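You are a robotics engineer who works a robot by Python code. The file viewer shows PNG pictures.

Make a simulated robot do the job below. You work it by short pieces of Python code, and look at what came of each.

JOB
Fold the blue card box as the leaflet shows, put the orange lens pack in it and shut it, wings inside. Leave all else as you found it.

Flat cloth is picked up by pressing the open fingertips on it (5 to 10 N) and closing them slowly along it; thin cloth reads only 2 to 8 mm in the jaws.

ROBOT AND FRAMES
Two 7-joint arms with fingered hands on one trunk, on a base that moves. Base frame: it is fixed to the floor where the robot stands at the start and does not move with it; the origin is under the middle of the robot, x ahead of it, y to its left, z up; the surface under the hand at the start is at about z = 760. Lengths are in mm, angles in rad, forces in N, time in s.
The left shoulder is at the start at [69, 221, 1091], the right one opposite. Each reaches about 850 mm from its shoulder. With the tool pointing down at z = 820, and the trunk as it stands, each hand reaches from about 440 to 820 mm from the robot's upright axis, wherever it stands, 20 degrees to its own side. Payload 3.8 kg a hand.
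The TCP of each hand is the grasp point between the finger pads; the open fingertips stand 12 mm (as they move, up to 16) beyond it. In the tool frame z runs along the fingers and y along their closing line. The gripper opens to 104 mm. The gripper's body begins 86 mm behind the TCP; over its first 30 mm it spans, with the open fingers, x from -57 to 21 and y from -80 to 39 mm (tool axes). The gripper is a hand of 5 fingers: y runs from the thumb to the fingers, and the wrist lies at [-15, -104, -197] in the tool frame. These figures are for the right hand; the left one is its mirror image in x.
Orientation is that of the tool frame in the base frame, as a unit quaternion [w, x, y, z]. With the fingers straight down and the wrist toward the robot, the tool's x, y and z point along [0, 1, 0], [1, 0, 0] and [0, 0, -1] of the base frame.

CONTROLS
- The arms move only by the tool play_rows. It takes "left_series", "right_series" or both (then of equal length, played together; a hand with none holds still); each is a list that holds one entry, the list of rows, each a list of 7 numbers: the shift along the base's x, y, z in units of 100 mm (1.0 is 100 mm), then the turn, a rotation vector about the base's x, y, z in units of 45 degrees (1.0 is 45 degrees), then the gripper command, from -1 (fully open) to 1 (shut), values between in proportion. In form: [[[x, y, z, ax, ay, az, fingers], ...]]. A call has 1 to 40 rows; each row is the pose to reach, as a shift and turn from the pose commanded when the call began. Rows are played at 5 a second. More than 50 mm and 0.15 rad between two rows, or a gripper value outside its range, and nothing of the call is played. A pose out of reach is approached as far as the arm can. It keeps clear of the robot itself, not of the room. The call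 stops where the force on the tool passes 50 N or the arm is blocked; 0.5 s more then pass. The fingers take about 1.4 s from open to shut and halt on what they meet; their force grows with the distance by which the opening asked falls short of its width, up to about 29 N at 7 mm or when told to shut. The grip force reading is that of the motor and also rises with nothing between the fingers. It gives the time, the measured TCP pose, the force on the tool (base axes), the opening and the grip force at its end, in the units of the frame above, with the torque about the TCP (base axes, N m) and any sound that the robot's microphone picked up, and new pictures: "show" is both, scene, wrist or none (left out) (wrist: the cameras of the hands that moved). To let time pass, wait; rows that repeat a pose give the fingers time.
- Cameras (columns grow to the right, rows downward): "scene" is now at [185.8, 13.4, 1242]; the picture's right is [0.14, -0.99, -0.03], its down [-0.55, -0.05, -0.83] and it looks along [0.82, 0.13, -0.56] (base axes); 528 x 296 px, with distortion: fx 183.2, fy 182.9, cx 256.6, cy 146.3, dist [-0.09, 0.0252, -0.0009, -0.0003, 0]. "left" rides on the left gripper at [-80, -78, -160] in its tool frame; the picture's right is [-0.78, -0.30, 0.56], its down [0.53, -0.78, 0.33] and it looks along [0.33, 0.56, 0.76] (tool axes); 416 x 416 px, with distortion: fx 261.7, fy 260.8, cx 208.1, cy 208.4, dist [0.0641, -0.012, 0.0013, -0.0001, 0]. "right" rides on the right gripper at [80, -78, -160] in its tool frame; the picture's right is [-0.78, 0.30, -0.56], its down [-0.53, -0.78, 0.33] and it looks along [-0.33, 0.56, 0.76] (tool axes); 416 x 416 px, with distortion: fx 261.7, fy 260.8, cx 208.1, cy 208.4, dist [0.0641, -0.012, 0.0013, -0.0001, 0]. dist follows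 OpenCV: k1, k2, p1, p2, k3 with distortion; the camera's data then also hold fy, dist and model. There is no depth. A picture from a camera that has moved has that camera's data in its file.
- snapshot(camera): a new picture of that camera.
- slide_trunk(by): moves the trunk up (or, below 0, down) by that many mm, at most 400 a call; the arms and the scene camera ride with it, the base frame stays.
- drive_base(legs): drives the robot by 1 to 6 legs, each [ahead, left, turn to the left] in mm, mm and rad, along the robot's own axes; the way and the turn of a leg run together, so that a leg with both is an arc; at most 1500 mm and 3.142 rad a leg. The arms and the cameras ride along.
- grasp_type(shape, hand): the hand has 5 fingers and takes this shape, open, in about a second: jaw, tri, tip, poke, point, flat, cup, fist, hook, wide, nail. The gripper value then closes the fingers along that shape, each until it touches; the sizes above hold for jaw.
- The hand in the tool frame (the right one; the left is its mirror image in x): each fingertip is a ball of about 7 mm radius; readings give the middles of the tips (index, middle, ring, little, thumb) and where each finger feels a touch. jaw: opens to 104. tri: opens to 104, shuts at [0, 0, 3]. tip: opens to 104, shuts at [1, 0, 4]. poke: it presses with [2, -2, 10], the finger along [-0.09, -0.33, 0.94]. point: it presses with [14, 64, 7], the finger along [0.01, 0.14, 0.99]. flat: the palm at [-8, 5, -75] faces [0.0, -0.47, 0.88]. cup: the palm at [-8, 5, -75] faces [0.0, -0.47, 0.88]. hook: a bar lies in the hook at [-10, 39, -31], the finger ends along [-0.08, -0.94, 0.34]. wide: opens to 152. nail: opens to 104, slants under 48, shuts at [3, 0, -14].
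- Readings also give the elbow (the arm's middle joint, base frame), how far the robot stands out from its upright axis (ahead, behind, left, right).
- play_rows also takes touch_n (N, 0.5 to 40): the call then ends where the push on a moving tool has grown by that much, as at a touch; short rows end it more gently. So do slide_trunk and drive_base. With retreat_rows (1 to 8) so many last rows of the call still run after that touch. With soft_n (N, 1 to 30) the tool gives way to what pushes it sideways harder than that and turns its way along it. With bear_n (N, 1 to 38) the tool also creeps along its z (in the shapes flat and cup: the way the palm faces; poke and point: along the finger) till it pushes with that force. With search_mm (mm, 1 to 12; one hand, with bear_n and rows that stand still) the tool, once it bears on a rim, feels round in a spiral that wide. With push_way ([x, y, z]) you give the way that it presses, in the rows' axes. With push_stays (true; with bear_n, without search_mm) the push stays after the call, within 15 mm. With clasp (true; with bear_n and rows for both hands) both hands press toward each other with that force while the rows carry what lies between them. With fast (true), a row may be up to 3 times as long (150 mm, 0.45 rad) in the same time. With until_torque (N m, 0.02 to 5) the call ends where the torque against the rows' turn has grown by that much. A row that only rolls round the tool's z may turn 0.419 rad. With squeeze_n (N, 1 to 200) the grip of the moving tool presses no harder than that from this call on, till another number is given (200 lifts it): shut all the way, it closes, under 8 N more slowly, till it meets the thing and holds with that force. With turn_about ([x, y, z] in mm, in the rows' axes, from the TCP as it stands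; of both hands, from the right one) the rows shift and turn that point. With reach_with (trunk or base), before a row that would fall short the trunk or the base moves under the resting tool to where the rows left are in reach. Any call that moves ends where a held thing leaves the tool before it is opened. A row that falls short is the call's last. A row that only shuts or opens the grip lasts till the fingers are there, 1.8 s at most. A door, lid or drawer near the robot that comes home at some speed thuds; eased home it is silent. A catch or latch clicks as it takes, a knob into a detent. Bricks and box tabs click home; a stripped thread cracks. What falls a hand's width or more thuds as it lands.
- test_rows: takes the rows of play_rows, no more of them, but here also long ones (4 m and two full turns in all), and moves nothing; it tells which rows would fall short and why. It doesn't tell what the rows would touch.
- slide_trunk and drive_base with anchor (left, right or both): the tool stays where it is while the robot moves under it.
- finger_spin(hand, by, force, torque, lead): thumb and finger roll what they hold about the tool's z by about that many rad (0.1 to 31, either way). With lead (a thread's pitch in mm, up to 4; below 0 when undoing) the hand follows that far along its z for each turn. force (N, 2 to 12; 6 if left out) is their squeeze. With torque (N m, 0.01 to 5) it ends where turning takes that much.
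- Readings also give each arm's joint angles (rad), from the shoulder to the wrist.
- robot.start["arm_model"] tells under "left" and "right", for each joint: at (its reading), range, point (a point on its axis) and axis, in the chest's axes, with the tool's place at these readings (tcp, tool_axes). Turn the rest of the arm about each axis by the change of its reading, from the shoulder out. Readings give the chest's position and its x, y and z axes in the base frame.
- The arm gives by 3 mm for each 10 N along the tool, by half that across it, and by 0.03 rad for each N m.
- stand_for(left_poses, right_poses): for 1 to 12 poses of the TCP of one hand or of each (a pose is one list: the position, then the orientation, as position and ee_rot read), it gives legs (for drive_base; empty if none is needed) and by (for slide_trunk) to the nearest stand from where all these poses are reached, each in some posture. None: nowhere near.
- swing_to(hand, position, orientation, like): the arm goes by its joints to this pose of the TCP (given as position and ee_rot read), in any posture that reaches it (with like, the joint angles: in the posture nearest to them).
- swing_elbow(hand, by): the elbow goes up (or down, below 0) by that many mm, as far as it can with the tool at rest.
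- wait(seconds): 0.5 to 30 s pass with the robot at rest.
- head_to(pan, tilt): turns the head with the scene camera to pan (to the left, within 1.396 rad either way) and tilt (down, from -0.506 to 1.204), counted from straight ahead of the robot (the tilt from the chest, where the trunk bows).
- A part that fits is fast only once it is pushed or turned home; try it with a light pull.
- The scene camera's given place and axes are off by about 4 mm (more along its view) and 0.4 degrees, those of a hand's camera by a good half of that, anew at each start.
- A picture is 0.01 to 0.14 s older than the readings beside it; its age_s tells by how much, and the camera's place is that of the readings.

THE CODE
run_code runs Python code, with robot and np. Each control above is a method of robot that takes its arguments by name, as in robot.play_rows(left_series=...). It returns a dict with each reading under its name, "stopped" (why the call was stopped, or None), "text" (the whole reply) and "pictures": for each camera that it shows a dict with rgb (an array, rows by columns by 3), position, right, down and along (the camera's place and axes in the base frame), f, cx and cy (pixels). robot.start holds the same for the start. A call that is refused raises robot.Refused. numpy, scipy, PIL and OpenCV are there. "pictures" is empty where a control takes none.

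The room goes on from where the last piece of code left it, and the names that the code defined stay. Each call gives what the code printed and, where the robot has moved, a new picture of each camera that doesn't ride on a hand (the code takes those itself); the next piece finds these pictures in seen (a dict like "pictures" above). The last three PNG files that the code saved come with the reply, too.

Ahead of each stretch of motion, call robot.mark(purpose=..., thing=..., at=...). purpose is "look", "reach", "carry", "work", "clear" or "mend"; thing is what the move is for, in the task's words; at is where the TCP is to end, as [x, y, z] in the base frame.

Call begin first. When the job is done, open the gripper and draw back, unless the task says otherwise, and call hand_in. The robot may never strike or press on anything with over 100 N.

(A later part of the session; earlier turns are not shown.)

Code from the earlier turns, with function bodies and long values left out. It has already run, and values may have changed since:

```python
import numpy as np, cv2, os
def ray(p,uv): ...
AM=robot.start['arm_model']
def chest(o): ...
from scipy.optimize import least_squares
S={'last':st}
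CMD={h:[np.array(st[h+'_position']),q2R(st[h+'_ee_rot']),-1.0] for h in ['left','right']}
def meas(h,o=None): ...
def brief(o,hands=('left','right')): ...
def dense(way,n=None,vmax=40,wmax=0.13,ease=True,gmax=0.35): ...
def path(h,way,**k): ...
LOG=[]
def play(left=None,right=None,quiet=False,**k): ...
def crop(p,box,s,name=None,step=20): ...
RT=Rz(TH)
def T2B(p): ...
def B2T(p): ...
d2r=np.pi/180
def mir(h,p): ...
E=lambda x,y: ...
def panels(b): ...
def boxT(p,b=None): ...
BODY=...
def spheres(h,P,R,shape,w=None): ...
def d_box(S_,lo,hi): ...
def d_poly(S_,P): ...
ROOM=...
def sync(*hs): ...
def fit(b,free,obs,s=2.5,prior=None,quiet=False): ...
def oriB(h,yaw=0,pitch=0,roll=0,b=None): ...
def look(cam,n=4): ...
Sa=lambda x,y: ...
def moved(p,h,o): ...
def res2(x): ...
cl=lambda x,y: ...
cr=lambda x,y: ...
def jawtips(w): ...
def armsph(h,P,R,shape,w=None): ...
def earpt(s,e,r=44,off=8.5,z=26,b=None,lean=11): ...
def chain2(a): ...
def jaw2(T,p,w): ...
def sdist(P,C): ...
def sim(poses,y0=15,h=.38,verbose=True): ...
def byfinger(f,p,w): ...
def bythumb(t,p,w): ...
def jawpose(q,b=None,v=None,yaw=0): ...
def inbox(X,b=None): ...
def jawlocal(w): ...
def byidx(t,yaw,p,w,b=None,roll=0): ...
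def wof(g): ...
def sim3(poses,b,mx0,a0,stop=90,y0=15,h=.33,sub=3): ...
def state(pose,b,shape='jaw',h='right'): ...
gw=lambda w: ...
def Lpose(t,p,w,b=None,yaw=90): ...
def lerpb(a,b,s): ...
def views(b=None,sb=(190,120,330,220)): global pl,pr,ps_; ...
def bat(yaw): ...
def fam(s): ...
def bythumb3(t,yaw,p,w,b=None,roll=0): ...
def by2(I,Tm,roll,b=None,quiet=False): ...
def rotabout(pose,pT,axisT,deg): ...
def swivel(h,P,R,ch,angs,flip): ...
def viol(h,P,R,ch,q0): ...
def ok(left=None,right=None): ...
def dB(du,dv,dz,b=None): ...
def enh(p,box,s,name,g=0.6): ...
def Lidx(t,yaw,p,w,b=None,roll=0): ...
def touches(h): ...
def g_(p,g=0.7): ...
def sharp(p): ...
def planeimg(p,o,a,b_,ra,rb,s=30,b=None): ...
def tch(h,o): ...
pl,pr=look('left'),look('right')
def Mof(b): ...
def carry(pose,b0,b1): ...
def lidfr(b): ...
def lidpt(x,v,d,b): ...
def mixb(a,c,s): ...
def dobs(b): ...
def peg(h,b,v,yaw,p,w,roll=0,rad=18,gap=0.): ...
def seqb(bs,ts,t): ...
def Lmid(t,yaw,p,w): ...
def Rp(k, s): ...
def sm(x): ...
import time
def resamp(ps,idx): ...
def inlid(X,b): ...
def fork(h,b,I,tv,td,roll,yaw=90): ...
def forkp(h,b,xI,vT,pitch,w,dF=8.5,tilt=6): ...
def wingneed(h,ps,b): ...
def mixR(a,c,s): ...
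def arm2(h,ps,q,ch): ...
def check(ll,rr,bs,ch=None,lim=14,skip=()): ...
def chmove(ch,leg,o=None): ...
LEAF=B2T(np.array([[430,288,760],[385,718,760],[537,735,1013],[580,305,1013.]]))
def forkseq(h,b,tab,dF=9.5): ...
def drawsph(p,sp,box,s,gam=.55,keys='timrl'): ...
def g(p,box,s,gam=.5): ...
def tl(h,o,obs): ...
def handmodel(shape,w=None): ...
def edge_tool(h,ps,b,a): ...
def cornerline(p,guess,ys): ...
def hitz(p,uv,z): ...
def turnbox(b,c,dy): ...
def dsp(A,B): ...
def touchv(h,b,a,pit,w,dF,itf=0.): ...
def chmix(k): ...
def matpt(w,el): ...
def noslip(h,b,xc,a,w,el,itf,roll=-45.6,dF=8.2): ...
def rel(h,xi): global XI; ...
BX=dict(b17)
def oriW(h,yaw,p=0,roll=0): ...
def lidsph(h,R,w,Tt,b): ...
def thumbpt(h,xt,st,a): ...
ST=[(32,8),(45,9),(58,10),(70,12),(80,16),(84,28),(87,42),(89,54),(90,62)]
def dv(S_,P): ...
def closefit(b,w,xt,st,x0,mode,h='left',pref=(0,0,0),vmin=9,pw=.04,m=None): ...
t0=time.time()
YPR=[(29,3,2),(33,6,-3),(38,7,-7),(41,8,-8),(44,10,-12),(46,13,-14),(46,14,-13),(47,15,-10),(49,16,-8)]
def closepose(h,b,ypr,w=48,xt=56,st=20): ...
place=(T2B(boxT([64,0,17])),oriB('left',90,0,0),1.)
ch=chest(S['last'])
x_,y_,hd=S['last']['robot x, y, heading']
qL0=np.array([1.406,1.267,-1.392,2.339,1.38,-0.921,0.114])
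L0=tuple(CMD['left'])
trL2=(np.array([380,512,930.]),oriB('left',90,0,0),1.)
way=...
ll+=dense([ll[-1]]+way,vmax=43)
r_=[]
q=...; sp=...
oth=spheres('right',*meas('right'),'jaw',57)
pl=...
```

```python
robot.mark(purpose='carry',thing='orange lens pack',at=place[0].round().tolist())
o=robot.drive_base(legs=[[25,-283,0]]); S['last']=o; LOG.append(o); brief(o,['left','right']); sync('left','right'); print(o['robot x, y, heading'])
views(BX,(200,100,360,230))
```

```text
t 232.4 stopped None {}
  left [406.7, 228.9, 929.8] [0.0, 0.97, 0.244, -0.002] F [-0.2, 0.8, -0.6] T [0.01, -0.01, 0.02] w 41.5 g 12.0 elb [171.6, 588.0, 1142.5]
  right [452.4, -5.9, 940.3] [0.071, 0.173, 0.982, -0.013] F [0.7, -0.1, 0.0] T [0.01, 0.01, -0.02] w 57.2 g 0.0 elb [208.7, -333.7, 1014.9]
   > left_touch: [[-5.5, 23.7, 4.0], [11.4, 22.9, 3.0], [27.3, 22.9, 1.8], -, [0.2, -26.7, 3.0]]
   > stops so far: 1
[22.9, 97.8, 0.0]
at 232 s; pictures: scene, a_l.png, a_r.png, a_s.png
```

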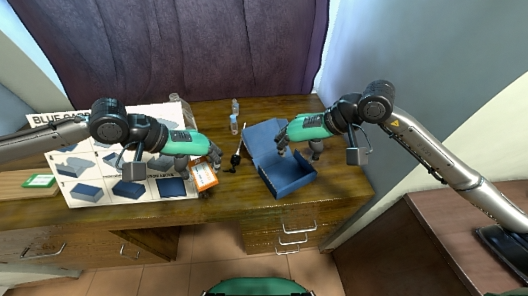

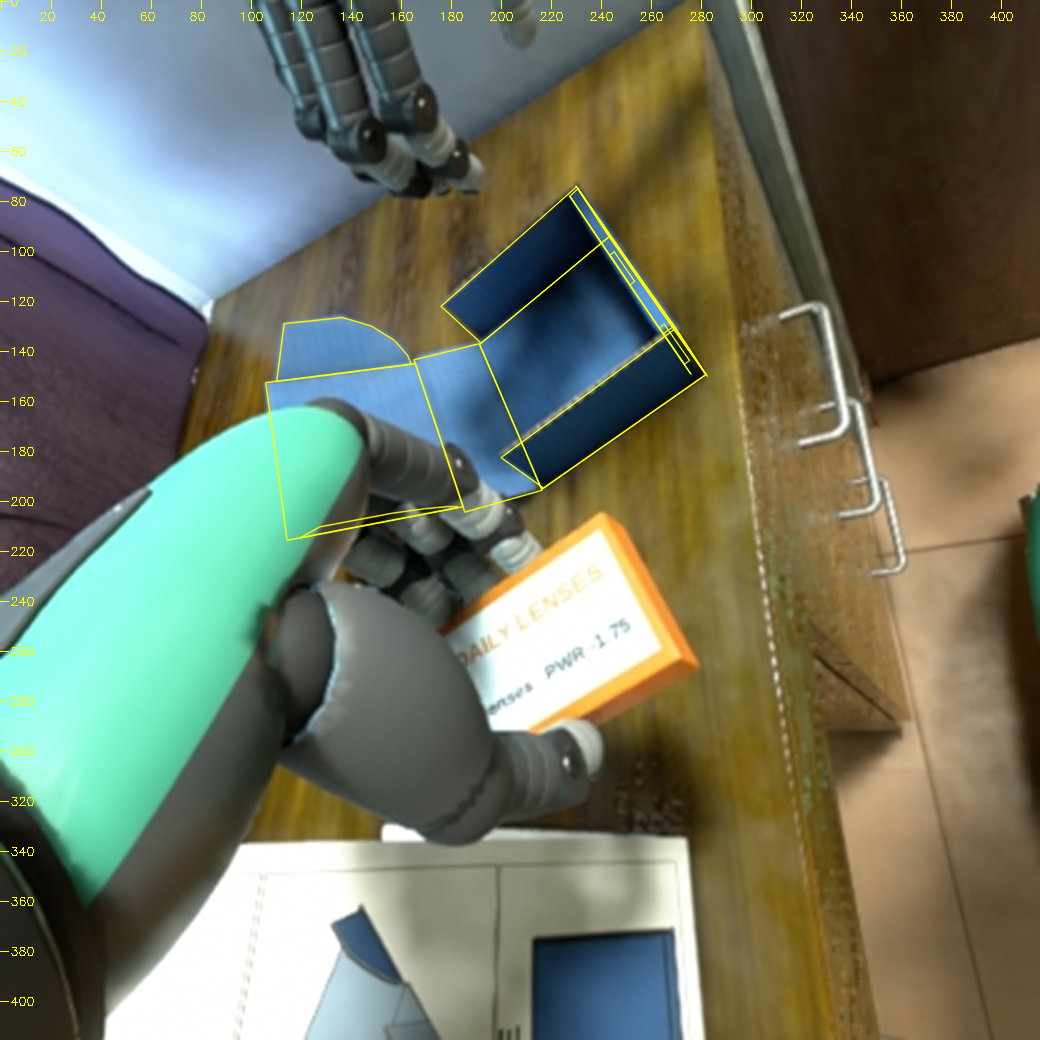

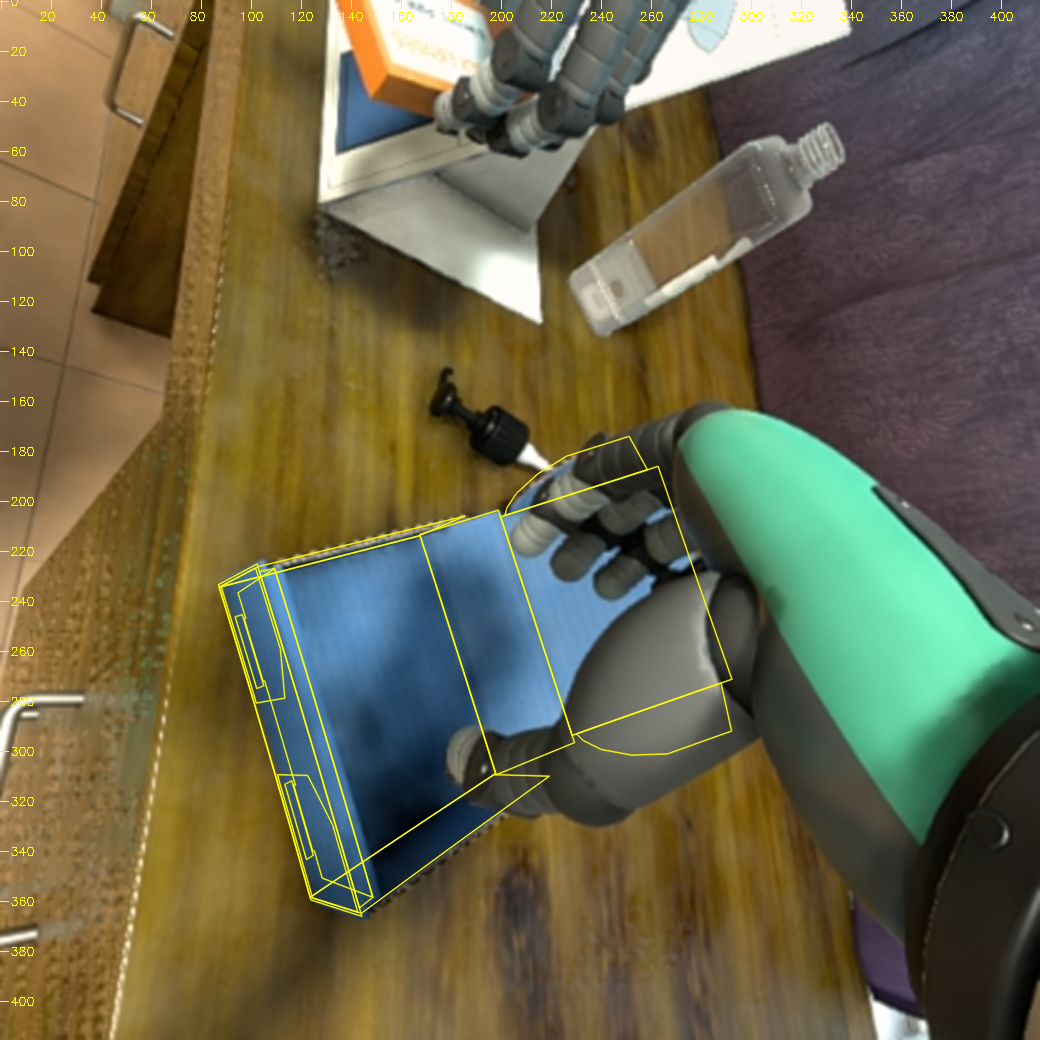

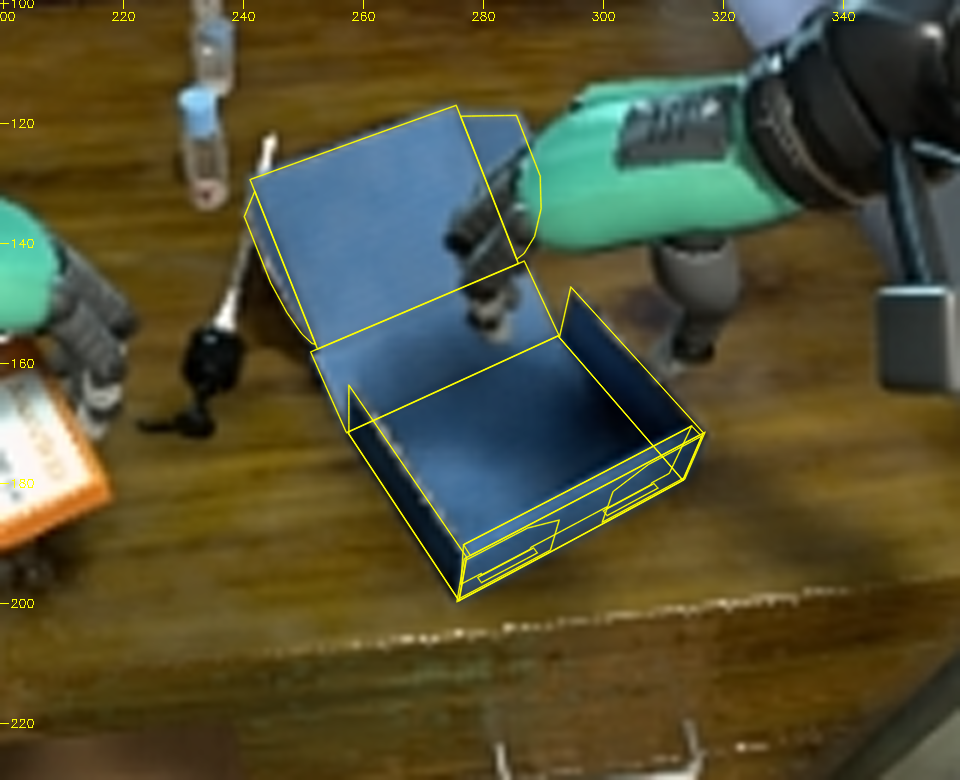

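```python
P_,R__=meas('left'); n_=R__.apply([0,0,1])
for uv in((603,511),(683,652)):
    d=ray(pl,np.array(uv)/2.5-.5); X=pl['position']+d*((P_+n_*0-pl['position'])@n_)/(d@n_); print(R__.inv().apply(X-P_).round(1))
Rp_=oriB('left',90,0,0); pp=lambda z,dv_=0,dx=0:(T2B(boxT([57.8+dx,dv_-1,z])),Rp_,1.)
b0=dict(BX,wL=60,wR=62)
def offs(p,h,dx,dout,dz): return (p[0]+dB(dx,dout*(1 if h=='left' else -1),dz,BX),p[1],p[2])
startR=closepose('right',dict(BX,wL=92,wR=92),(30,6,2)); preR=offs(startR,'right',18,34,42)
ll=path('left',[pp(135,90,-8),pp(95,20,-1),pp(68,0),pp(27)],vmax=36)
rr=path('right',[(T2B(boxT([120,-70,178])),mixR(CMD['right'][1],preR[1],.4),gw(48)),preR],n=len(ll)-2); rr=[(p[0],p[1],gw(48)) for p in rr]; rr+=[rr[-1]]*2
ll=[(p[0],p[1],1.) for p in ll]
check([(p[0],p[1],gw(46)) for p in ll],rr,b0,lim=24); okk=ok(ll,rr)
print([inbox(B2T(p[0])).tolist() for p in ll])
```

```text
[-35.6  25.3  -0. ]
[-38.2 -22.6  -0. ]
0  | l [ 29. 214. 167.] st14 0.00 e0  | r [ 61. -15. 180.] st15 0.01 e0  
1  | l [ 34. 186. 161.] st29 0.00 e0  | r [ 91. -25. 180.] st31 0.03 e0  
2  | l [ 40. 154. 154.] st34 0.00 e0  | r [126. -37. 179.] st37 0.03 e0  
3  | l [ 46. 121. 147.] st34 0.00 e0  | r [161. -49. 178.] st37 0.03 e0  
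4  | l [ 53.  88. 140.] st34 0.00 e0  | r [195. -53. 173.] st35 0.04 e0  
5  | l [ 61.  57. 130.] st34 0.00 e0  | r [229. -48. 159.] st37 0.05 e0  
6  | l [ 75.  31. 113.] st34 0.00 e0  | r [263. -43. 146.] st37 0.05 e0  
7  | l [89.  5. 96.] st34 0.00 e0  | r [292. -38. 134.] st31 0.04 e0  
8  | l [ 98. -14.  69.] st34 0.00 e0  | r [306. -36. 129.] st15 0.02 e0  
9  | l [ 98. -15.  41.] st29 0.00 e0  | r [306. -36. 129.] st0 0.00 e0  
10  | l [ 98. -15.  27.] st14 0.00 e0 i-table:16.2 m-table:16.2 t-table:17.3 r-table:19.5 | r [306. -36. 129.] st0 0.00 e0  
every row is in reach
[[80.7, 237.6, 167.0], [74.9, 209.8, 161.0], [68.1, 177.1, 154.0], [61.3, 144.4, 146.9], [54.5, 111.7, 139.9], [50.7, 80.0, 129.8], [53.7, 50.4, 113.0], [56.6, 20.9, 96.1], [57.8, -0.0, 69.3], [57.8, -1.0, 40.7], [57.8, -1.0, 27.0]]
at 232 s; pictures: scene
```

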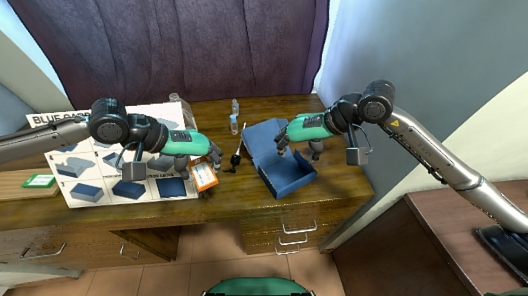

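```python
robot.mark(purpose='carry',thing='orange lens pack',at=pp(16.5)[0].round().tolist())
o=play(ll,rr)
if o['stopped'] is None:
    o=play([pp(22),pp(18),pp(15.5),pp(13.5)],None,touch_n=2.5); print(inbox(B2T(meas('left')[0])),o['left_fingertips'])
views(BX,(200,100,360,230))
```

```text
t 235.8 stopped None {}
  left [502.5, -5.0, 788.2] [-0.001, 0.97, 0.245, 0.001] F [0.4, 0.3, -0.3] T [0.0, 0.0, 0.02] w 41.5 g 12.2 elb [323.9, 383.9, 1046.7]
  right [711.1, -3.4, 888.6] [-0.001, 0.274, 0.96, 0.056] F [0.5, 0.2, 0.1] T [0.03, 0.0, -0.02] w 47.5 g 0.0 elb [340.1, -176.5, 1063.6]
   > left_touch: [[-5.7, 22.7, 3.6], [10.7, 23.1, 3.2], [27.3, 23.2, 0.1], -, [-0.9, -25.7, 2.6]]
   > left joints allow a turn about the tool's z of: [1.396, -2.269]
   > right joints allow a turn about the tool's z of: [0.524, -0.175]
   > stops so far: 1
(cmd reset to measured) left
t 237.4 stopped stopped in row 4 (left hand): the force on the tool changed by as much as was asked; the commanded pose now lies on the row's line, as far along as the tool got {}
  left [502.7, -6.2, 777.1] [0.0, 0.97, 0.245, 0.002] F [-0.6, 0.7, 2.0] T [0.01, 0.01, -0.01] w 41.9 g 12.2 elb [326.1, 383.6, 1042.1]
   > left_touch: [[-6.1, 23.4, 4.0], [10.1, 22.9, 4.0], [27.2, 22.4, 0.9], -, [-0.1, -26.0, 3.1]]
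   > left joints allow a turn about the tool's z of: [1.396, -2.094]
   > stops so far: 1
   > stopped in row 4 (left hand): the force on the tool changed by as much as was asked; the commanded pose now lies on the row's line, as far along as the tool got
[56.3 -1.8 17.1] [[-5.7, 27.8, 3.8], [10.0, 27.9, 3.8], [27.7, 28.2, 1.4], [42.9, 23.9, -11.8], [0.0, -30.8, 2.8]]
at 237 s; pictures: scene, a_l.png, a_r.png, a_s.png
```

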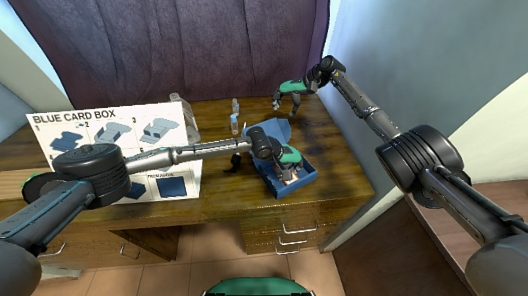

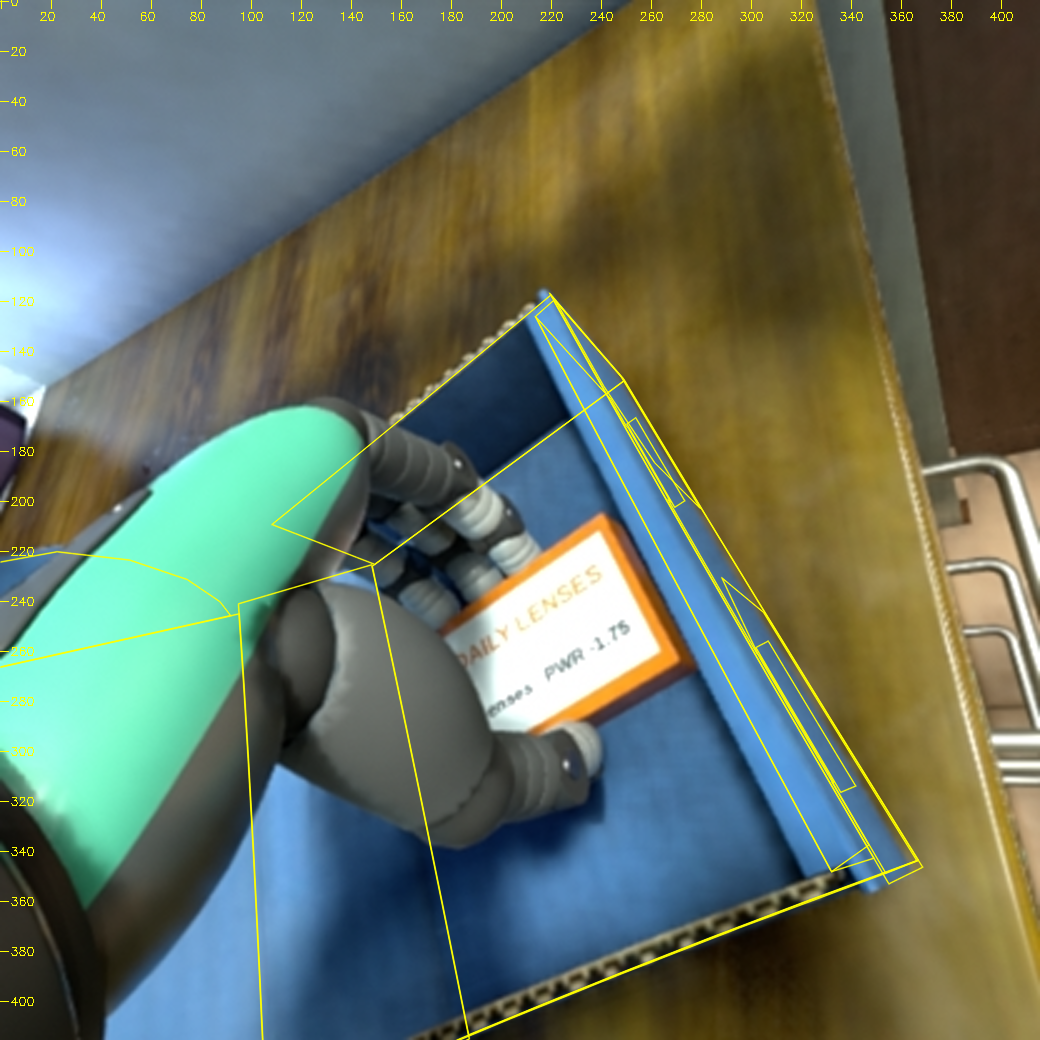

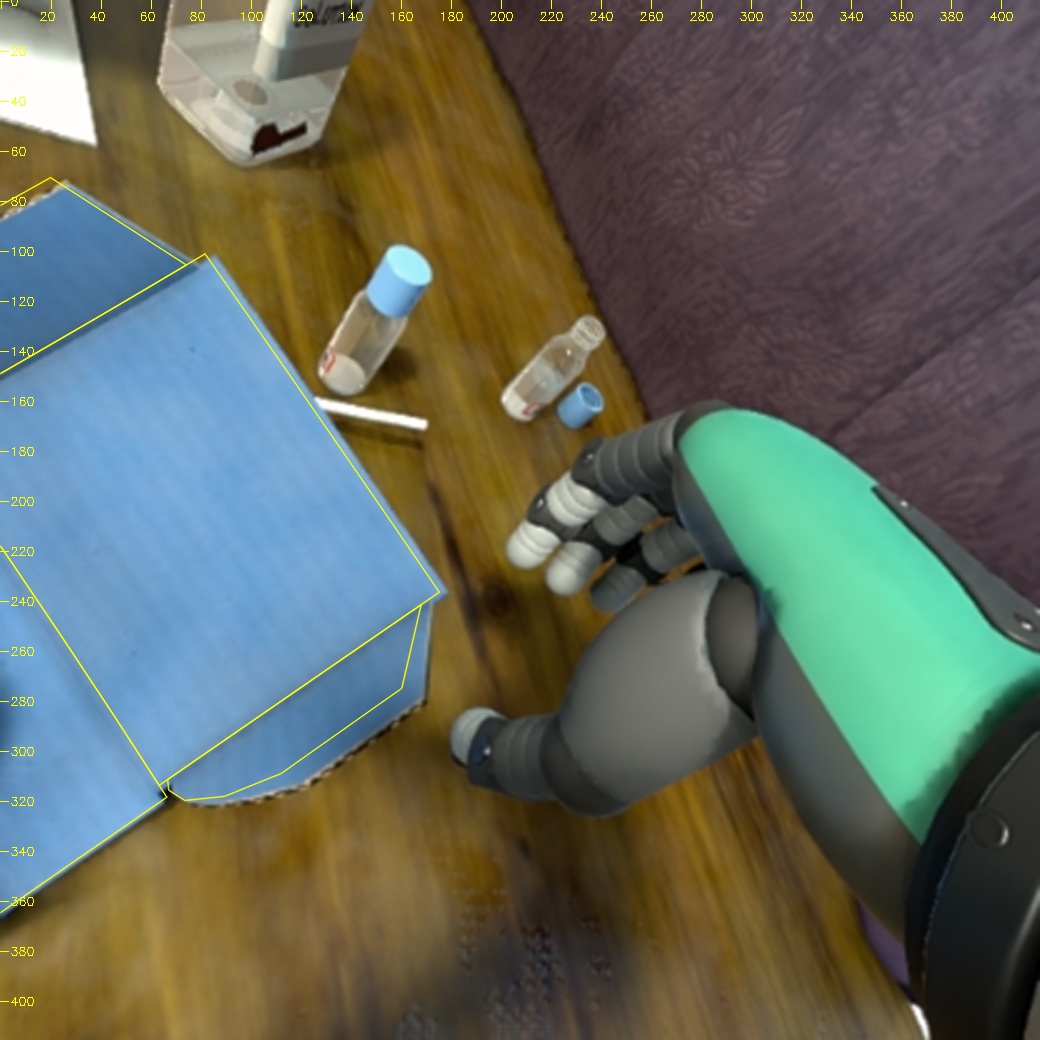

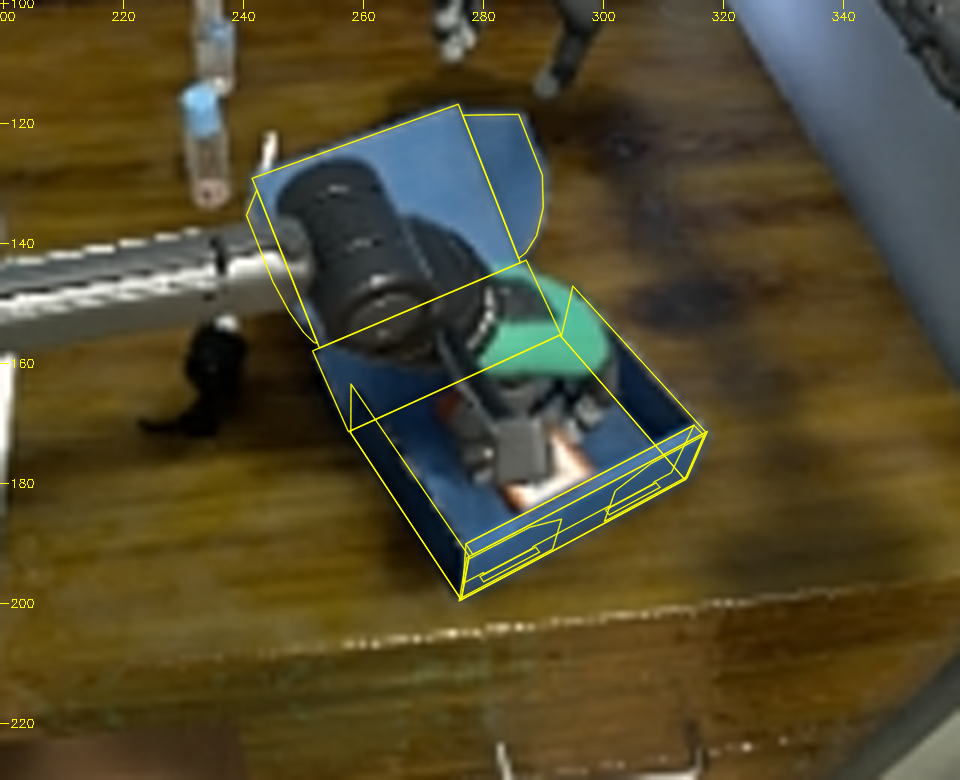

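```python
startL=closepose('left',dict(BX,wL=92,wR=92),(30,6,2)); preL=offs(startL,'left',18,34,42)
L0=(meas('left')[0]+[0,0,-.3],Rp_,gw(60))
way=[(T2B(boxT([58,0,72])),mixR(Rp_,preL[1],.05),gw(60)),(T2B(boxT([120,42,128])),mixR(Rp_,preL[1],.4),gw(54)),(T2B(boxT([200,88,142])),mixR(Rp_,preL[1],.8),gw(48)),preL]
ll=[L0,(L0[0]+[0,0,10],Rp_,gw(60))]; ll+=dense([ll[-1]]+way,vmax=32,wmax=.135)
ll=[(p[0],p[1],gw(60 if j<5 else 54 if j<6 else 48)) for j,p in enumerate(ll)]
check(ll,None,dict(BX,wL=58,wR=56),lim=24); BOT=np.array([[349,145,z,13] for z in(10,30,50,68)]); print(min(dsp(v,BOT) for v in spheres('left',preL[0],preL[1],'jaw',48).values()))
if ok(ll,None):
    robot.mark(purpose='clear',thing='orange lens pack',at=preL[0].round().tolist())
    o=play(ll,None,squeeze_n=5); views(BX,(200,100,360,230))
```

```text
0  | l [ 97. -16.  17.] st0 0.00 e0 i-base:3.5 m-base:3.5 t-base:4.6 i-table:6.0 
1  | l [ 97. -16.  27.] st10 0.00 e0 i-table:16.0 m-table:16.0 t-table:17.1 r-table:19.3 
2  | l [ 97. -16.  39.] st12 0.01 e0  
3  | l [ 98. -15.  65.] st26 0.03 e0  
4  | l [108.   1.  86.] st28 0.10 e0  
5  | l [122.  21. 104.] st30 0.12 e0  
6  | l [135.  42. 122.] st30 0.12 e0  
7  | l [151.  63. 131.] st28 0.13 e0  
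8  | l [169.  85. 135.] st28 0.13 e0  
9  | l [186. 108. 139.] st28 0.13 e0  
10  | l [205. 127. 139.] st27 0.13 e0  
11  | l [223. 141. 132.] st23 0.11 e0  
12  | l [231. 147. 129.] st11 0.05 e0  
84.6994622685142
every row is in reach
t 240.3 stopped None {}
  left [618.1, 174.0, 887.6] [0.05, 0.714, 0.698, 0.021] F [1.2, -0.5, 0.0] T [0.01, 0.03, 0.01] w 48.2 g 0.0 elb [305.6, 465.2, 1079.7]
   > left joints allow a turn about the tool's z of: [2.269, -2.094]
   > stops so far: 1
at 240 s; pictures: scene, a_l.png, a_r.png, a_s.png
```

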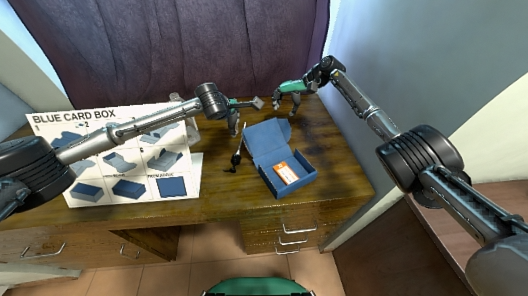

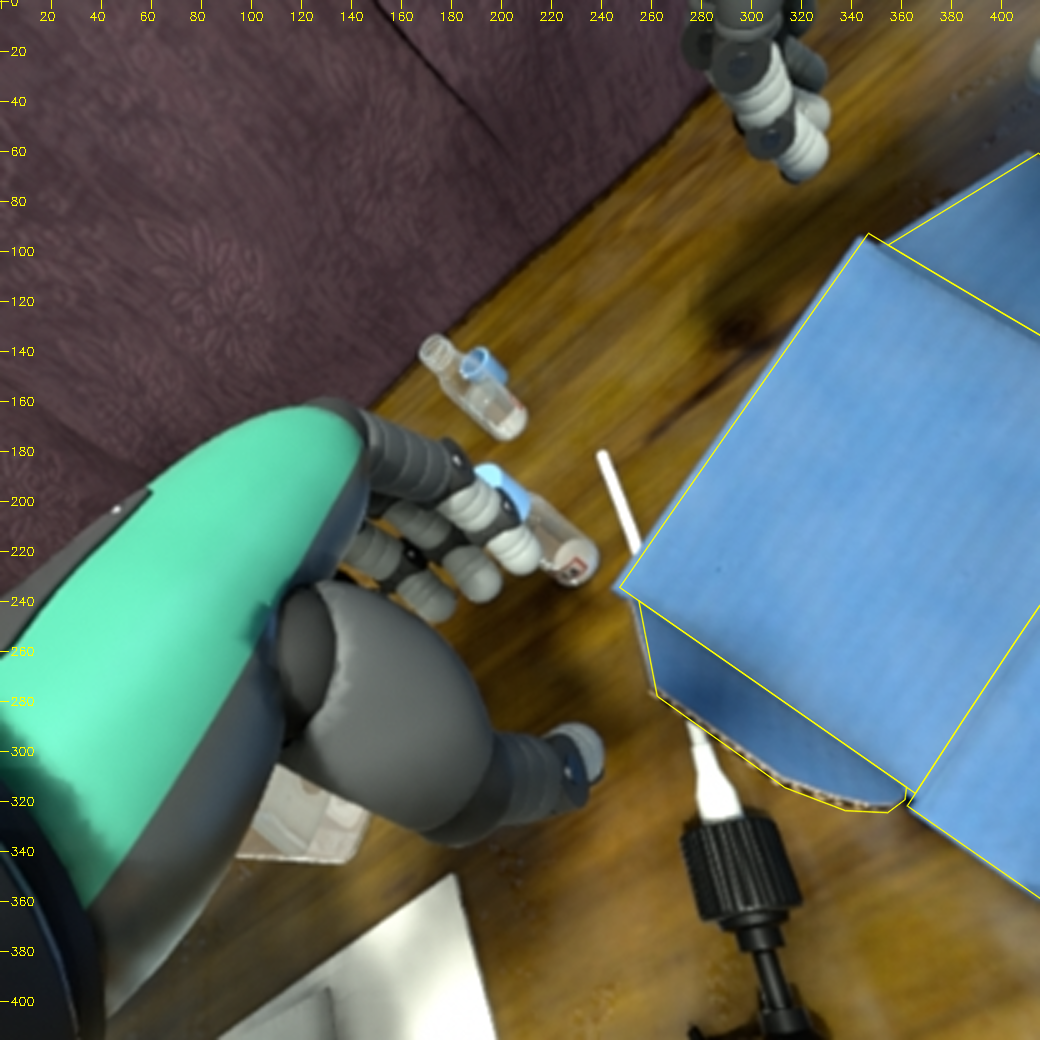

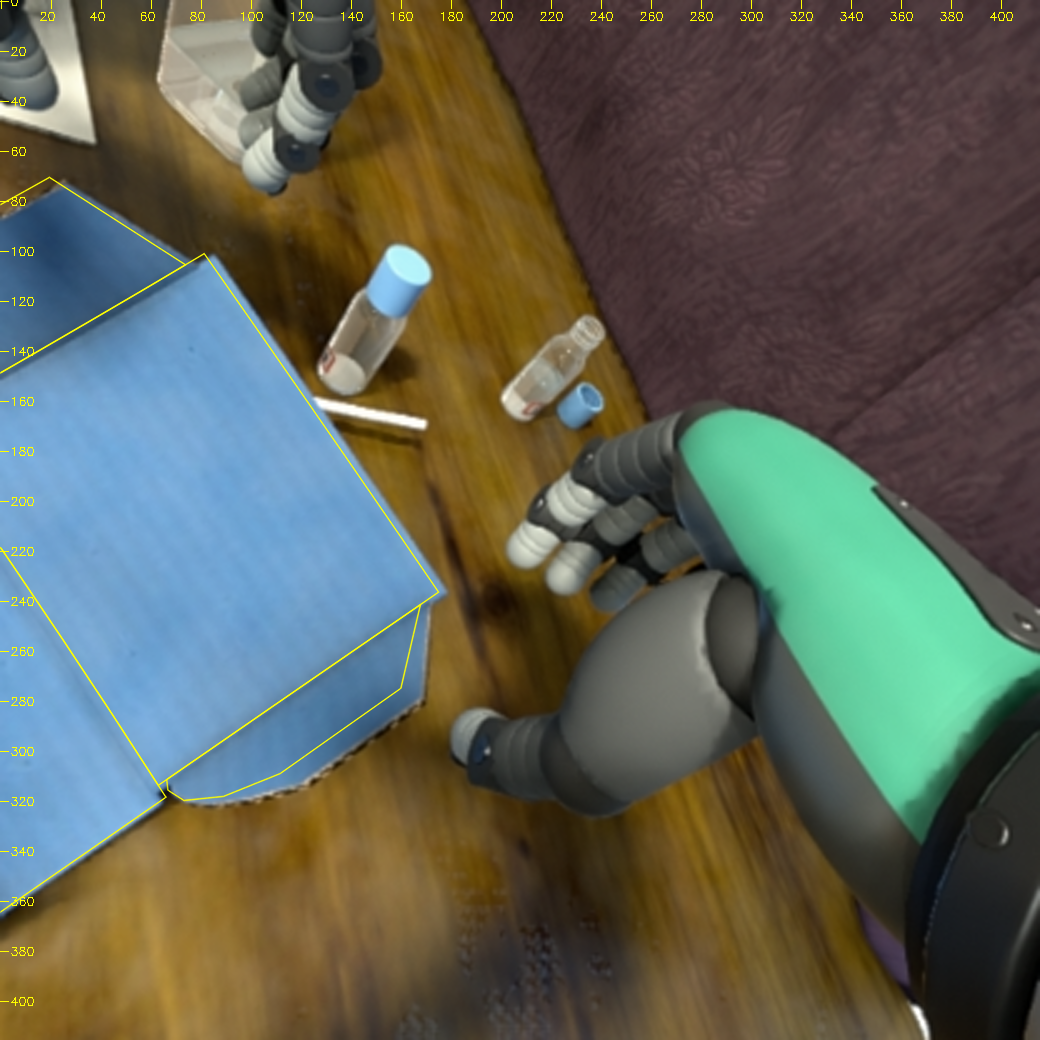

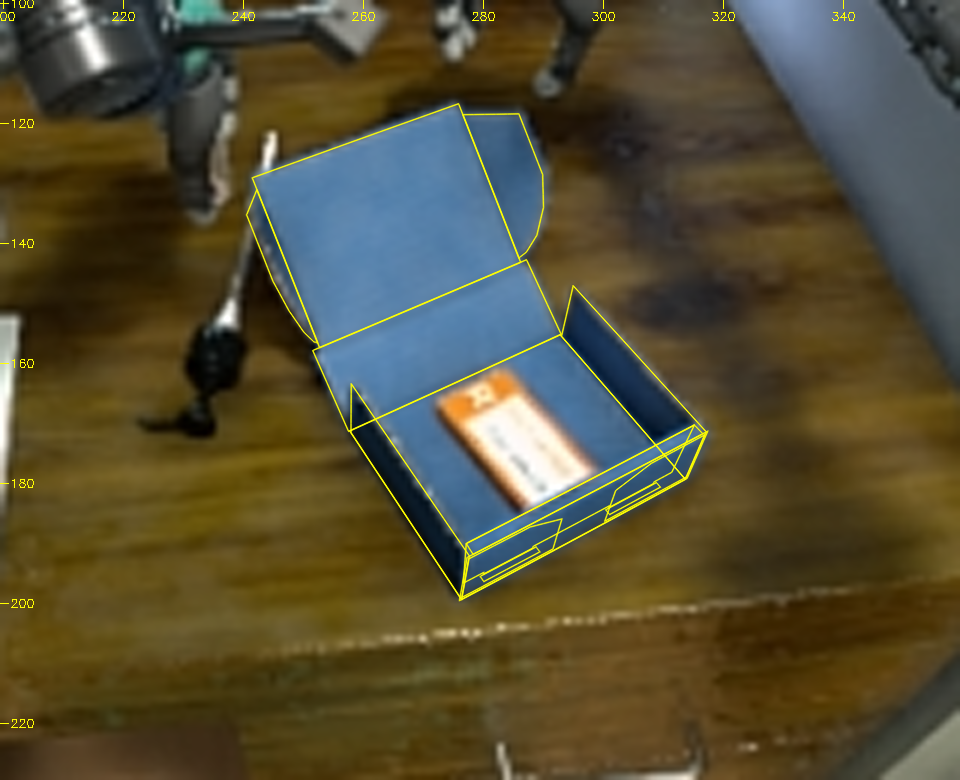

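```python
obs=[(pl,'l',2,(613,589)),(pl,'l',3,(860,236)),(pl,'wL',2,(652,693)),(pl,'wL',3,(780,783)),(pl,'wR',2,(1029,151)),(pl,'b',2,(906,804)),
(pr,'l',2,(213,255)),(pr,'l',3,(446,593)),(pr,'wL',2,(65,182)),(pr,'wR',2,(425,705)),(pr,'wR',3,(305,785)),(pr,'b',3,(167,797)),
]
b18=fit(BX,['u','v','yaw','b','l','wL','wR'],obs,prior={'u':1.,'v':1.,'yaw':.3})
BX=dict(b18)
for k,(b_,l_) in enumerate(ST):
    bb=dict(BX,b=b_,l=l_,wL=92,wR=92); ps=closepose('left',bb,YPR[k]); sp=spheres('left',ps[0],ps[1],'jaw',48); Pn=panels(bb)
    print(b_+l_,{k2:round(min(dv(sp[k2][:-4] if k2=='t' else sp[k2],Pn[p]).min() for p in('l','wL','b','sL')),1) for k2 in('i','m','r','l','t','palm')})
print(BODY['palm'].round(0).tolist())
```

```text
{'u': 44.8, 'v': -35.9, 'yaw': 22.2, 'sL': np.float64(90.0), 'sR': np.float64(90.0), 'eL': np.float64(90.0), 'eR': np.float64(90.0), 'f': np.float64(90.0), 't': np.float64(90.0), 'i': np.float64(90.0), 'b': 32.0, 'l': 6.4, 'wL': 58.4, 'wR': 49.0, 'tilt': 0, 'z': 0, 'roll': 0} res [1.9, -1.0, 0.9, 0.9, -0.2, -0.8, -0.7, -0.5, -0.4, -1.2, -0.3, 0.2, -1.2, 1.4, -2.2, -0.6, -1.6, -0.1, -0.9, -0.8, 0.6, 0.5, 0.3, -0.3]
40 {'i': np.float64(-3.3), 'm': np.float64(5.8), 'r': np.float64(11.1), 'l': np.float64(18.9), 't': np.float64(3.6), 'palm': np.float64(34.2)}
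54 {'i': np.float64(-0.7), 'm': np.float64(10.8), 'r': np.float64(17.0), 'l': np.float64(20.2), 't': np.float64(3.2), 'palm': np.float64(32.3)}
68 {'i': np.float64(0.9), 'm': np.float64(12.0), 'r': np.float64(19.5), 'l': np.float64(25.3), 't': np.float64(2.9), 'palm': np.float64(22.9)}
82 {'i': np.float64(0.1), 'm': np.float64(11.7), 'r': np.float64(19.8), 'l': np.float64(25.9), 't': np.float64(3.0), 'palm': np.float64(14.2)}
96 {'i': np.float64(0.4), 'm': np.float64(12.6), 'r': np.float64(21.4), 'l': np.float64(28.1), 't': np.float64(2.7), 'palm': np.float64(7.5)}
112 {'i': np.float64(5.5), 'm': np.float64(18.7), 'r': np.float64(28.3), 'l': np.float64(35.0), 't': np.float64(3.6), 'palm': np.float64(5.8)}
129 {'i': np.float64(7.1), 'm': np.float64(18.7), 'r': np.float64(31.2), 'l': np.float64(46.4), 't': np.float64(2.0), 'palm': np.float64(15.1)}
143 {'i': np.float64(3.6), 'm': np.float64(13.3), 'r': np.float64(24.7), 'l': np.float64(41.2), 't': np.float64(3.9), 'palm': np.float64(27.7)}
152 {'i': np.float64(0.4), 'm': np.float64(8.5), 'r': np.float64(18.6), 'l': np.float64(35.3), 't': np.float64(5.7), 'palm': np.float64(36.3)}
[[3.0, -40.0, -112.0, 19.0], [3.0, -33.0, -107.0, 18.0], [4.0, -26.0, -102.0, 18.0], [4.0, -19.0, -96.0, 17.0], [4.0, -12.0, -91.0, 16.0], [5.0, -6.0, -86.0, 16.0], [5.0, 1.0, -80.0, 15.0], [6.0, 8.0, -75.0, 15.0], [6.0, 15.0, -70.0, 14.0], [-16.0, -42.0, -114.0, 19.0], [-16.0, -35.0, -108.0, 18.0], [-16.0, -27.0, -103.0, 18.0], [-16.0, -20.0, -98.0, 17.0], [-16.0, -12.0, -92.0, 16.0], [-17.0, -5.0, -86.0, 16.0], [-17.0, 2.0, -81.0, 15.0], [-17.0, 10.0, -76.0, 15.0], [-17.0, 17.0, -70.0, 14.0], [-36.0, -42.0, -114.0, 19.0], [-37.0, -35.0, -108.0, 18.0], [-38.0, -28.0, -102.0, 18.0], [-39.0, -21.0, -96.0, 17.0], [-39.0, -15.0, -91.0, 16.0], [-40.0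, -8.0, -85.0, 15.0], [-41.0, -1.0, -79.0, 15.0], [-42.0, 6.0, -73.0, 14.0]]
at 240 s; pictures: none, as the robot has not moved
```

```python
W_=48;XT=56
def tpose(h,b,ypr,T3):
    s=1 if h=='left' else -1; R=oriB(h,*ypr,b=b); P,_=lidsph(h,R,W_,np.array([T3[0],s*T3[1],T3[2]]),b); return (P,R,gw(W_))
def tcontact(h,b,ypr,a,dt,xt=XT):
    k='wL' if h=='left' else 'wR'; Pw=panels(dict(b,**{k:a}))[k]; v=125.
    while True:
        ps=tpose(h,b,ypr,(xt,v,dt)); sp=spheres(h,ps[0],ps[1],'jaw',W_); d=dv(sp['t'],Pw)
        if d.min()<=0: return v,len(d)-1-d.argmin(),dv(sp['i'],panels(b)['l']).min().round(1)
        v-=.25
E_={}; y0=(24,2,3)
for h,a0 in(('left',58),('right',49)):
    rows=[]
    for da,itf in((0,-1.5),(12,.3),(25,.8),(37,1.6),(45,2.4)):
        a=a0+da; dt=39*np.sin(min(a,90)*d2r)-19; v,j,gi=tcontact(h,BX,y0,a,dt); print(h,a,round(dt,1),v,j,'index gap',gi)
        rows.append(tpose(h,BX,y0,(XT,v-itf,dt)))
    v,_,_=tcontact(h,BX,y0,a0,39*np.sin(a0*d2r)-19); dt=39*np.sin(a0*d2r)-19
    low=offs(tpose(h,BX,y0,(XT,v+8,dt)),h,12,0,0); E_[h]=path(h,[offs(low,h,3,2,14),low],n=4)+[offs(tpose(h,BX,y0,(XT,v+5,dt)),h,4,0,0)]+rows
ll,rr=E_['left'],E_['right']
check(ll,rr,[BX]*6+[dict(BX,wL=58+d,wR=49+d) for d in(12,25,37,45)],lim=14); okk=ok(ll,rr)
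```

```text
left 58 14.1 99.0 5 index gap 4.7
left 70 17.6 91.75 5 index gap 1.7
left 83 19.7 83.5 0 index gap 0.1
left 95 20.0 79.25 0 index gap -0.2
left 103 20.0 76.5 0 index gap -0.2
right 49 10.4 104.0 5 index gap 7.5
right 61 15.1 97.25 5 index gap 3.9
right 74 18.5 89.25 5 index gap 1.0
right 86 19.9 82.5 0 index gap -0.1
right 94 20.0 79.5 0 index gap -0.2
0  | l [232. 147. 121.] st8 0.03 e0  | r [307. -36. 120.] st9 0.03 e0  
1  | l [235. 146. 104.] st17 0.06 e0  | r [311. -36. 102.] st18 0.06 e0  
2  | l [236. 145.  87.] st17 0.04 e0  | r [312. -35.  84.] st18 0.04 e0  
3  | l [234. 143.  79.] st8 0.00 e0  | r [310. -35.  76.] st9 0.00 e0  
4  | l [228. 137.  79.] st9 0.00 e0 t-wL:5.6 | r [301. -35.  76.] st9 0.00 e0 t-wR:5.5 
5  | l [226. 133.  79.] st5 0.00 e0 t-wL:2.1 i-l:5.2 | r [296. -34.  76.] st5 0.00 e0 t-wR:1.9 
6  | l [227. 123.  81.] st10 0.00 e0 t-wL:0.1 i-l:2.2 | r [290. -27.  79.] st10 0.00 e0 t-wR:0.0 i-l:4.4 | LR 39 cam-cam
7  | l [229. 115.  83.] st9 0.00 e0 t-wL:-0.4 i-l:0.6 | r [285. -20.  82.] st9 0.00 e0 t-wR:-0.3 i-l:1.5 | LR 22 cam-cam
8  | l [231. 110.  83.] st5 0.00 e0 t-wL:-1.2 i-l:0.3 | r [281. -13.  83.] st8 0.00 e0 t-wR:-1.1 i-l:0.4 | LR 10 cam-cam
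9  | l [232. 107.  83.] st4 0.00 e0 t-wL:-2.0 i-l:0.3 | r [280.  -9.  83.] st4 0.00 e0 t-wR:-2.1 i-l:0.3 | LR 2 cam-cam
every row is in reach
at 240 s; pictures: scene
```

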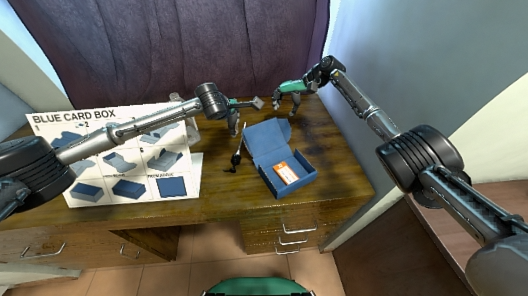

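```python
print(BODY['cam'].round(0).tolist())
ST=[(32,6.4),(44,8),(56,10),(68,12),(78,16),(83,26),(86,38),(88,48),(89,56),(90,63)]
modes=['beh','peg','peg','peg','peg','soft','beh','beh','beh','end']
x=np.array([28.,0,8]); SOL=[]
for k,(b_,l_) in enumerate(ST):
    bb=dict(BX,b=b_,l=l_,wL=98,wR=98); x,ps,txt=closefit(bb,48,56,20,x,modes[k],pref=(45,6,-3),vmin=15); SOL.append(x); 
    sp=spheres('left',ps[0],ps[1],'jaw',48); o_,A_=lidfr(bb); print(b_+l_,txt,{k2:round((((v[:,:3]-o_)@A_)[:,1]-v[:,3]).min()) for k2,v in sp.items() if k2 in('i','m','cam')})
```

```text
[[84.0, -85.0, -170.0, 30.0], [84.0, -85.0, -171.0, 30.0], [80.0, -85.0, -170.0, 12.0], [72.0, -85.0, -170.0, 12.0], [64.0, -85.0, -170.0, 12.0], [57.0, -85.0, -170.0, 12.0], [49.0, -85.0, -170.0, 12.0], [41.0, -85.0, -170.0, 12.0], [33.0, -85.0, -170.0, 12.0], [26.0, -85.0, -170.0, 12.0], [18.0, -85.0, -170.0, 12.0], [10.0, -85.0, -170.0, 12.0]]
38.4 ypr [23. -2.  9.] peg 2.0 at [113.  46. -10.] tip [ 98.  48. -15.] oth 10.4 th 6.2 vv 15 wr [156. 146. 278.] {'cam': 15, 'i': 37, 'm': 50}
52 ypr [31.  6.  2.] peg 0.0 at [111.  37.  -9.] tip [ 91.  41. -16.] oth 10.9 th 6.0 vv 18 wr [110. 145. 285.] {'cam': 18, 'i': 26, 'm': 38}
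66 ypr [39.  6. -6.] peg 0.5 at [119.  25.  -5.] tip [ 79.  34. -18.] oth 11.8 th 4.7 vv 14 wr [ 81. 133. 296.] {'cam': 14, 'i': 14, 'm': 24}
80 ypr [39.  6. -6.] peg 1.5 at [120.  31.  -5.] tip [ 68.  34. -22.] oth 12.6 th 4.1 vv 13 wr [ 57. 132. 301.] {'cam': 13, 'i': 13, 'm': 23}
94 ypr [ 39.  11. -12.] peg 1.9 at [120.  32.  -7.] tip [ 62.  33. -23.] oth 8.7 th 3.3 vv 12 wr [  9. 129. 288.] {'cam': 12, 'i': 12, 'm': 22}
109 ypr [ 36.  19. -15.] peg 6.0 at [122.  37. -12.] tip [ 58.  34. -24.] oth 7.4 th 3.5 vv 14 wr [-34. 133. 263.] {'cam': 14, 'i': 14, 'm': 24}
124 ypr [37. 14. -9.] peg 14.0 at [ 42.  35. -23.] tip [ 42.  35. -23.] oth 16.1 th 2.0 vv 16 wr [-24. 138. 265.] {'cam': 18, 'i': 16, 'm': 26}
136 ypr [40. 10. -2.] peg 7.7 at [ 32.  33. -16.] tip [ 32.  33. -16.] oth 15.8 th 2.0 vv 17 wr [ -7. 154. 261.] {'cam': 33, 'i': 17, 'm': 27}
145 ypr [40.  9. -2.] peg 2.0 at [ 25.  33. -10.] tip [ 25.  33. -10.] oth 8.9 th 2.0 vv 16 wr [ -7. 149. 256.] {'cam': 29, 'i': 16, 'm': 25}
153 ypr [50. 15.  2.] peg 0.1 at [32. 28. -9.] tip [32. 28. -9.] oth 5.4 th 6.2 vv 15 wr [  2. 185. 234.] {'cam': 72, 'i': 15, 'm': 22}
at 240 s; pictures: none, as the robot has not moved
```

```python
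YPR=[(23,-1.5,9),(31,5,2),(38,7,-4),(41,9,-6),(43,12,-9),(42,15,-10),(41,14,-6),(42,13,-2),(45,14,0),(49,15.5,1)]
E_={}; y0=YPR[0]; VT={}
for h,a0 in(('left',58),('right',49)):
    rows=[]; ell=18.5
    for da,itf in((0,-1.5),(12,.3),(25,.8),(37,1.6),(45,2.4)):
        a=a0+da; dt=39*np.sin(min(a,90)*d2r)-ell; v,j,gi=tcontact(h,BX,y0,a,dt); print(h,a,round(dt,1),v,j,'index gap',gi)
        rows.append(tpose(h,BX,y0,(XT,v-itf,dt)))
    VT[h]=v-itf
    dt=39*np.sin(a0*d2r)-ell; v,_,_=tcontact(h,BX,y0,a0,dt)
    low=offs(tpose(h,BX,y0,(XT,v+8,dt)),h,11,0,0); E_[h]=path(h,[offs(low,h,3,2,14),low],n=4)+[offs(tpose(h,BX,y0,(XT,v+5,dt)),h,4,0,0)]+rows
ll,rr=E_['left'],E_['right']
check(ll,rr,[BX]*6+[dict(BX,wL=58+d,wR=49+d) for d in(12,25,37,45)],lim=14); okk=ok(ll,rr); print(VT)
TH=np.array([s_[0]+s_[1] for s_ in ST])
def stateat(th,b=None): return dict(b or BX,b=float(np.interp(th,TH,[s_[0] for s_ in ST])),l=float(np.interp(th,TH,[s_[1] for s_ in ST])),wL=103,wR=94)
def closeat(h,th,b=None,dvt=0,xt=XT,dt=20.5):
    return tpose(h,stateat(th,b),[np.interp(th,TH,[y[i] for y in YPR]) for i in range(3)],(xt,VT[h]+dvt,dt))
ths=[44,52,60,68,76,84,92,100,109,118,127,136,145,153]
check([closeat('left',t) for t in ths],[closeat('right',t) for t in ths],[stateat(t) for t in ths],lim=14,skip=('wL','wR'));
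```

```text
left 58 14.6 97.75 5 index gap 7.3
left 70 18.1 90.5 5 index gap 4.3
left 83 20.2 83.5 0 index gap 2.5
left 95 20.5 79.25 0 index gap 2.2
left 103 20.5 76.5 0 index gap 2.2
right 49 10.9 102.75 5 index gap 10.4
right 61 15.6 96.0 5 index gap 6.4
right 74 19.0 87.75 5 index gap 3.6
right 86 20.4 82.5 0 index gap 2.3
right 94 20.5 79.5 0 index gap 2.2
0  | l [232. 146. 121.] st7 0.04 e0  | r [307. -36. 121.] st8 0.04 e0  
1  | l [234. 146. 106.] st16 0.09 e0  | r [310. -36. 104.] st17 0.09 e0  
2  | l [236. 145.  89.] st16 0.08 e0  | r [312. -35.  86.] st18 0.08 e6  
3  | l [234. 142.  77.] st13 0.00 e0  | r [308. -35.  74.] st13 0.00 e6  
4  | l [228. 137.  77.] st8 0.00 e0 t-wL:5.9 | r [301. -35.  74.] st8 0.00 e3 t-wR:5.8 
5  | l [226. 132.  77.] st5 0.00 e0 t-wL:2.1 | r [296. -33.  74.] st5 0.00 e0 t-wR:2.0 
6  | l [227. 123.  80.] st10 0.00 e0 t-wL:0.2 i-l:4.8 | r [290. -26.  78.] st10 0.00 e0 t-wR:0.1 i-l:6.9 
7  | l [229. 115.  81.] st8 0.00 e0 t-wL:-0.4 i-l:3.0 | r [285. -19.  81.] st9 0.00 e0 t-wR:-0.5 i-l:4.1 
8  | l [231. 111.  82.] st5 0.00 e0 t-wL:-1.2 i-l:2.7 | r [282. -13.  82.] st6 0.00 e0 t-wR:-1.1 i-l:2.8 | LR 34 cam-cam
9  | l [232. 107.  82.] st4 0.00 e0 t-wL:-1.9 i-l:2.7 | r [280. -10.  82.] st4 0.00 e0 t-wR:-2.1 i-l:2.7 | LR 26 cam-cam
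right hand would fall short: row 3, 4, 5 (row 3: the arm is stretched; short by 15.0 mm and 0.07 rad; another posture of the arm reaches the last pose; with reach_with the robot looks for a place from which the rows are in reach)
{'left': 74.1, 'right': 77.1}
0  | l [225. 103.  90.] st59 0.13 e0 i-l:2.6 | r [272. -12.  90.] st57 0.13 e0 i-l:2.6 | LR 24 cam-cam
1  | l [213.  95. 100.] st17 0.12 e0 i-l:1.8 | r [258. -15. 100.] st17 0.12 e0 i-l:1.8 | LR 27 cam-cam
2  | l [201.  88. 107.] st16 0.09 e0 i-l:2.5 | r [244. -18. 107.] st16 0.09 e0 i-l:2.5 | LR 28 cam-cam
3  | l [188.  81. 112.] st16 0.08 e0 i-l:2.5 | r [230. -22. 112.] st16 0.08 e0 i-l:2.5 | LR 26 i-i
4  | l [175.  75. 115.] st15 0.04 e0 i-l:1.6 | r [216. -27. 115.] st15 0.04 e0 i-l:1.6 | LR 22 i-i
5  | l [162.  69. 117.] st14 0.04 e0 i-l:1.6 | r [203. -32. 117.] st14 0.04 e0 i-l:1.6 | LR 19 i-i
6  | l [149.  63. 116.] st14 0.05 e0 i-l:2.4 | r [190. -36. 116.] st14 0.05 e0 i-l:2.4 | LR 17 i-i
7  | l [139.  59. 114.] st11 0.03 e0 i-l:5.0 | r [180. -41. 114.] st11 0.03 e0 i-l:5.0 | LR 18 i-i
8  | l [129.  55. 110.] st11 0.03 e0  | r [170. -45. 110.] st11 0.03 e0  | LR 19 i-i
9  | l [122.  53. 104.] st10 0.04 e0 t-l:6.3 | r [163. -48. 104.] st10 0.04 e0  | LR 23 i-i
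10  | l [115.  51.  96.] st10 0.05 e0 t-l:-0.9 | r [157. -51.  96.] st10 0.05 e0 t-l:1.2 | LR 26 i-i
11  | l [110.  48.  88.] st10 0.06 e0 t-l:0.4 | r [152. -53.  88.] st10 0.06 e0 t-l:3.0 | LR 28 i-i
12  | l [106.  46.  79.] st10 0.07 e0 t-l:2.6 i-l:5.4 | r [147. -54.  79.] st10 0.07 e0 i-l:5.4 t-l:5.4 | LR 27 i-i
13  | l [102.  43.  72.] st8 0.08 e0 i-l:1.7 t-sL:3.2 t-l:3.3 | r [142. -55.  72.] st8 0.08 e0 i-l:1.7 t-sR:3.0 t-l:6.1 | LR 25 i-i
at 240 s; pictures: scene
```

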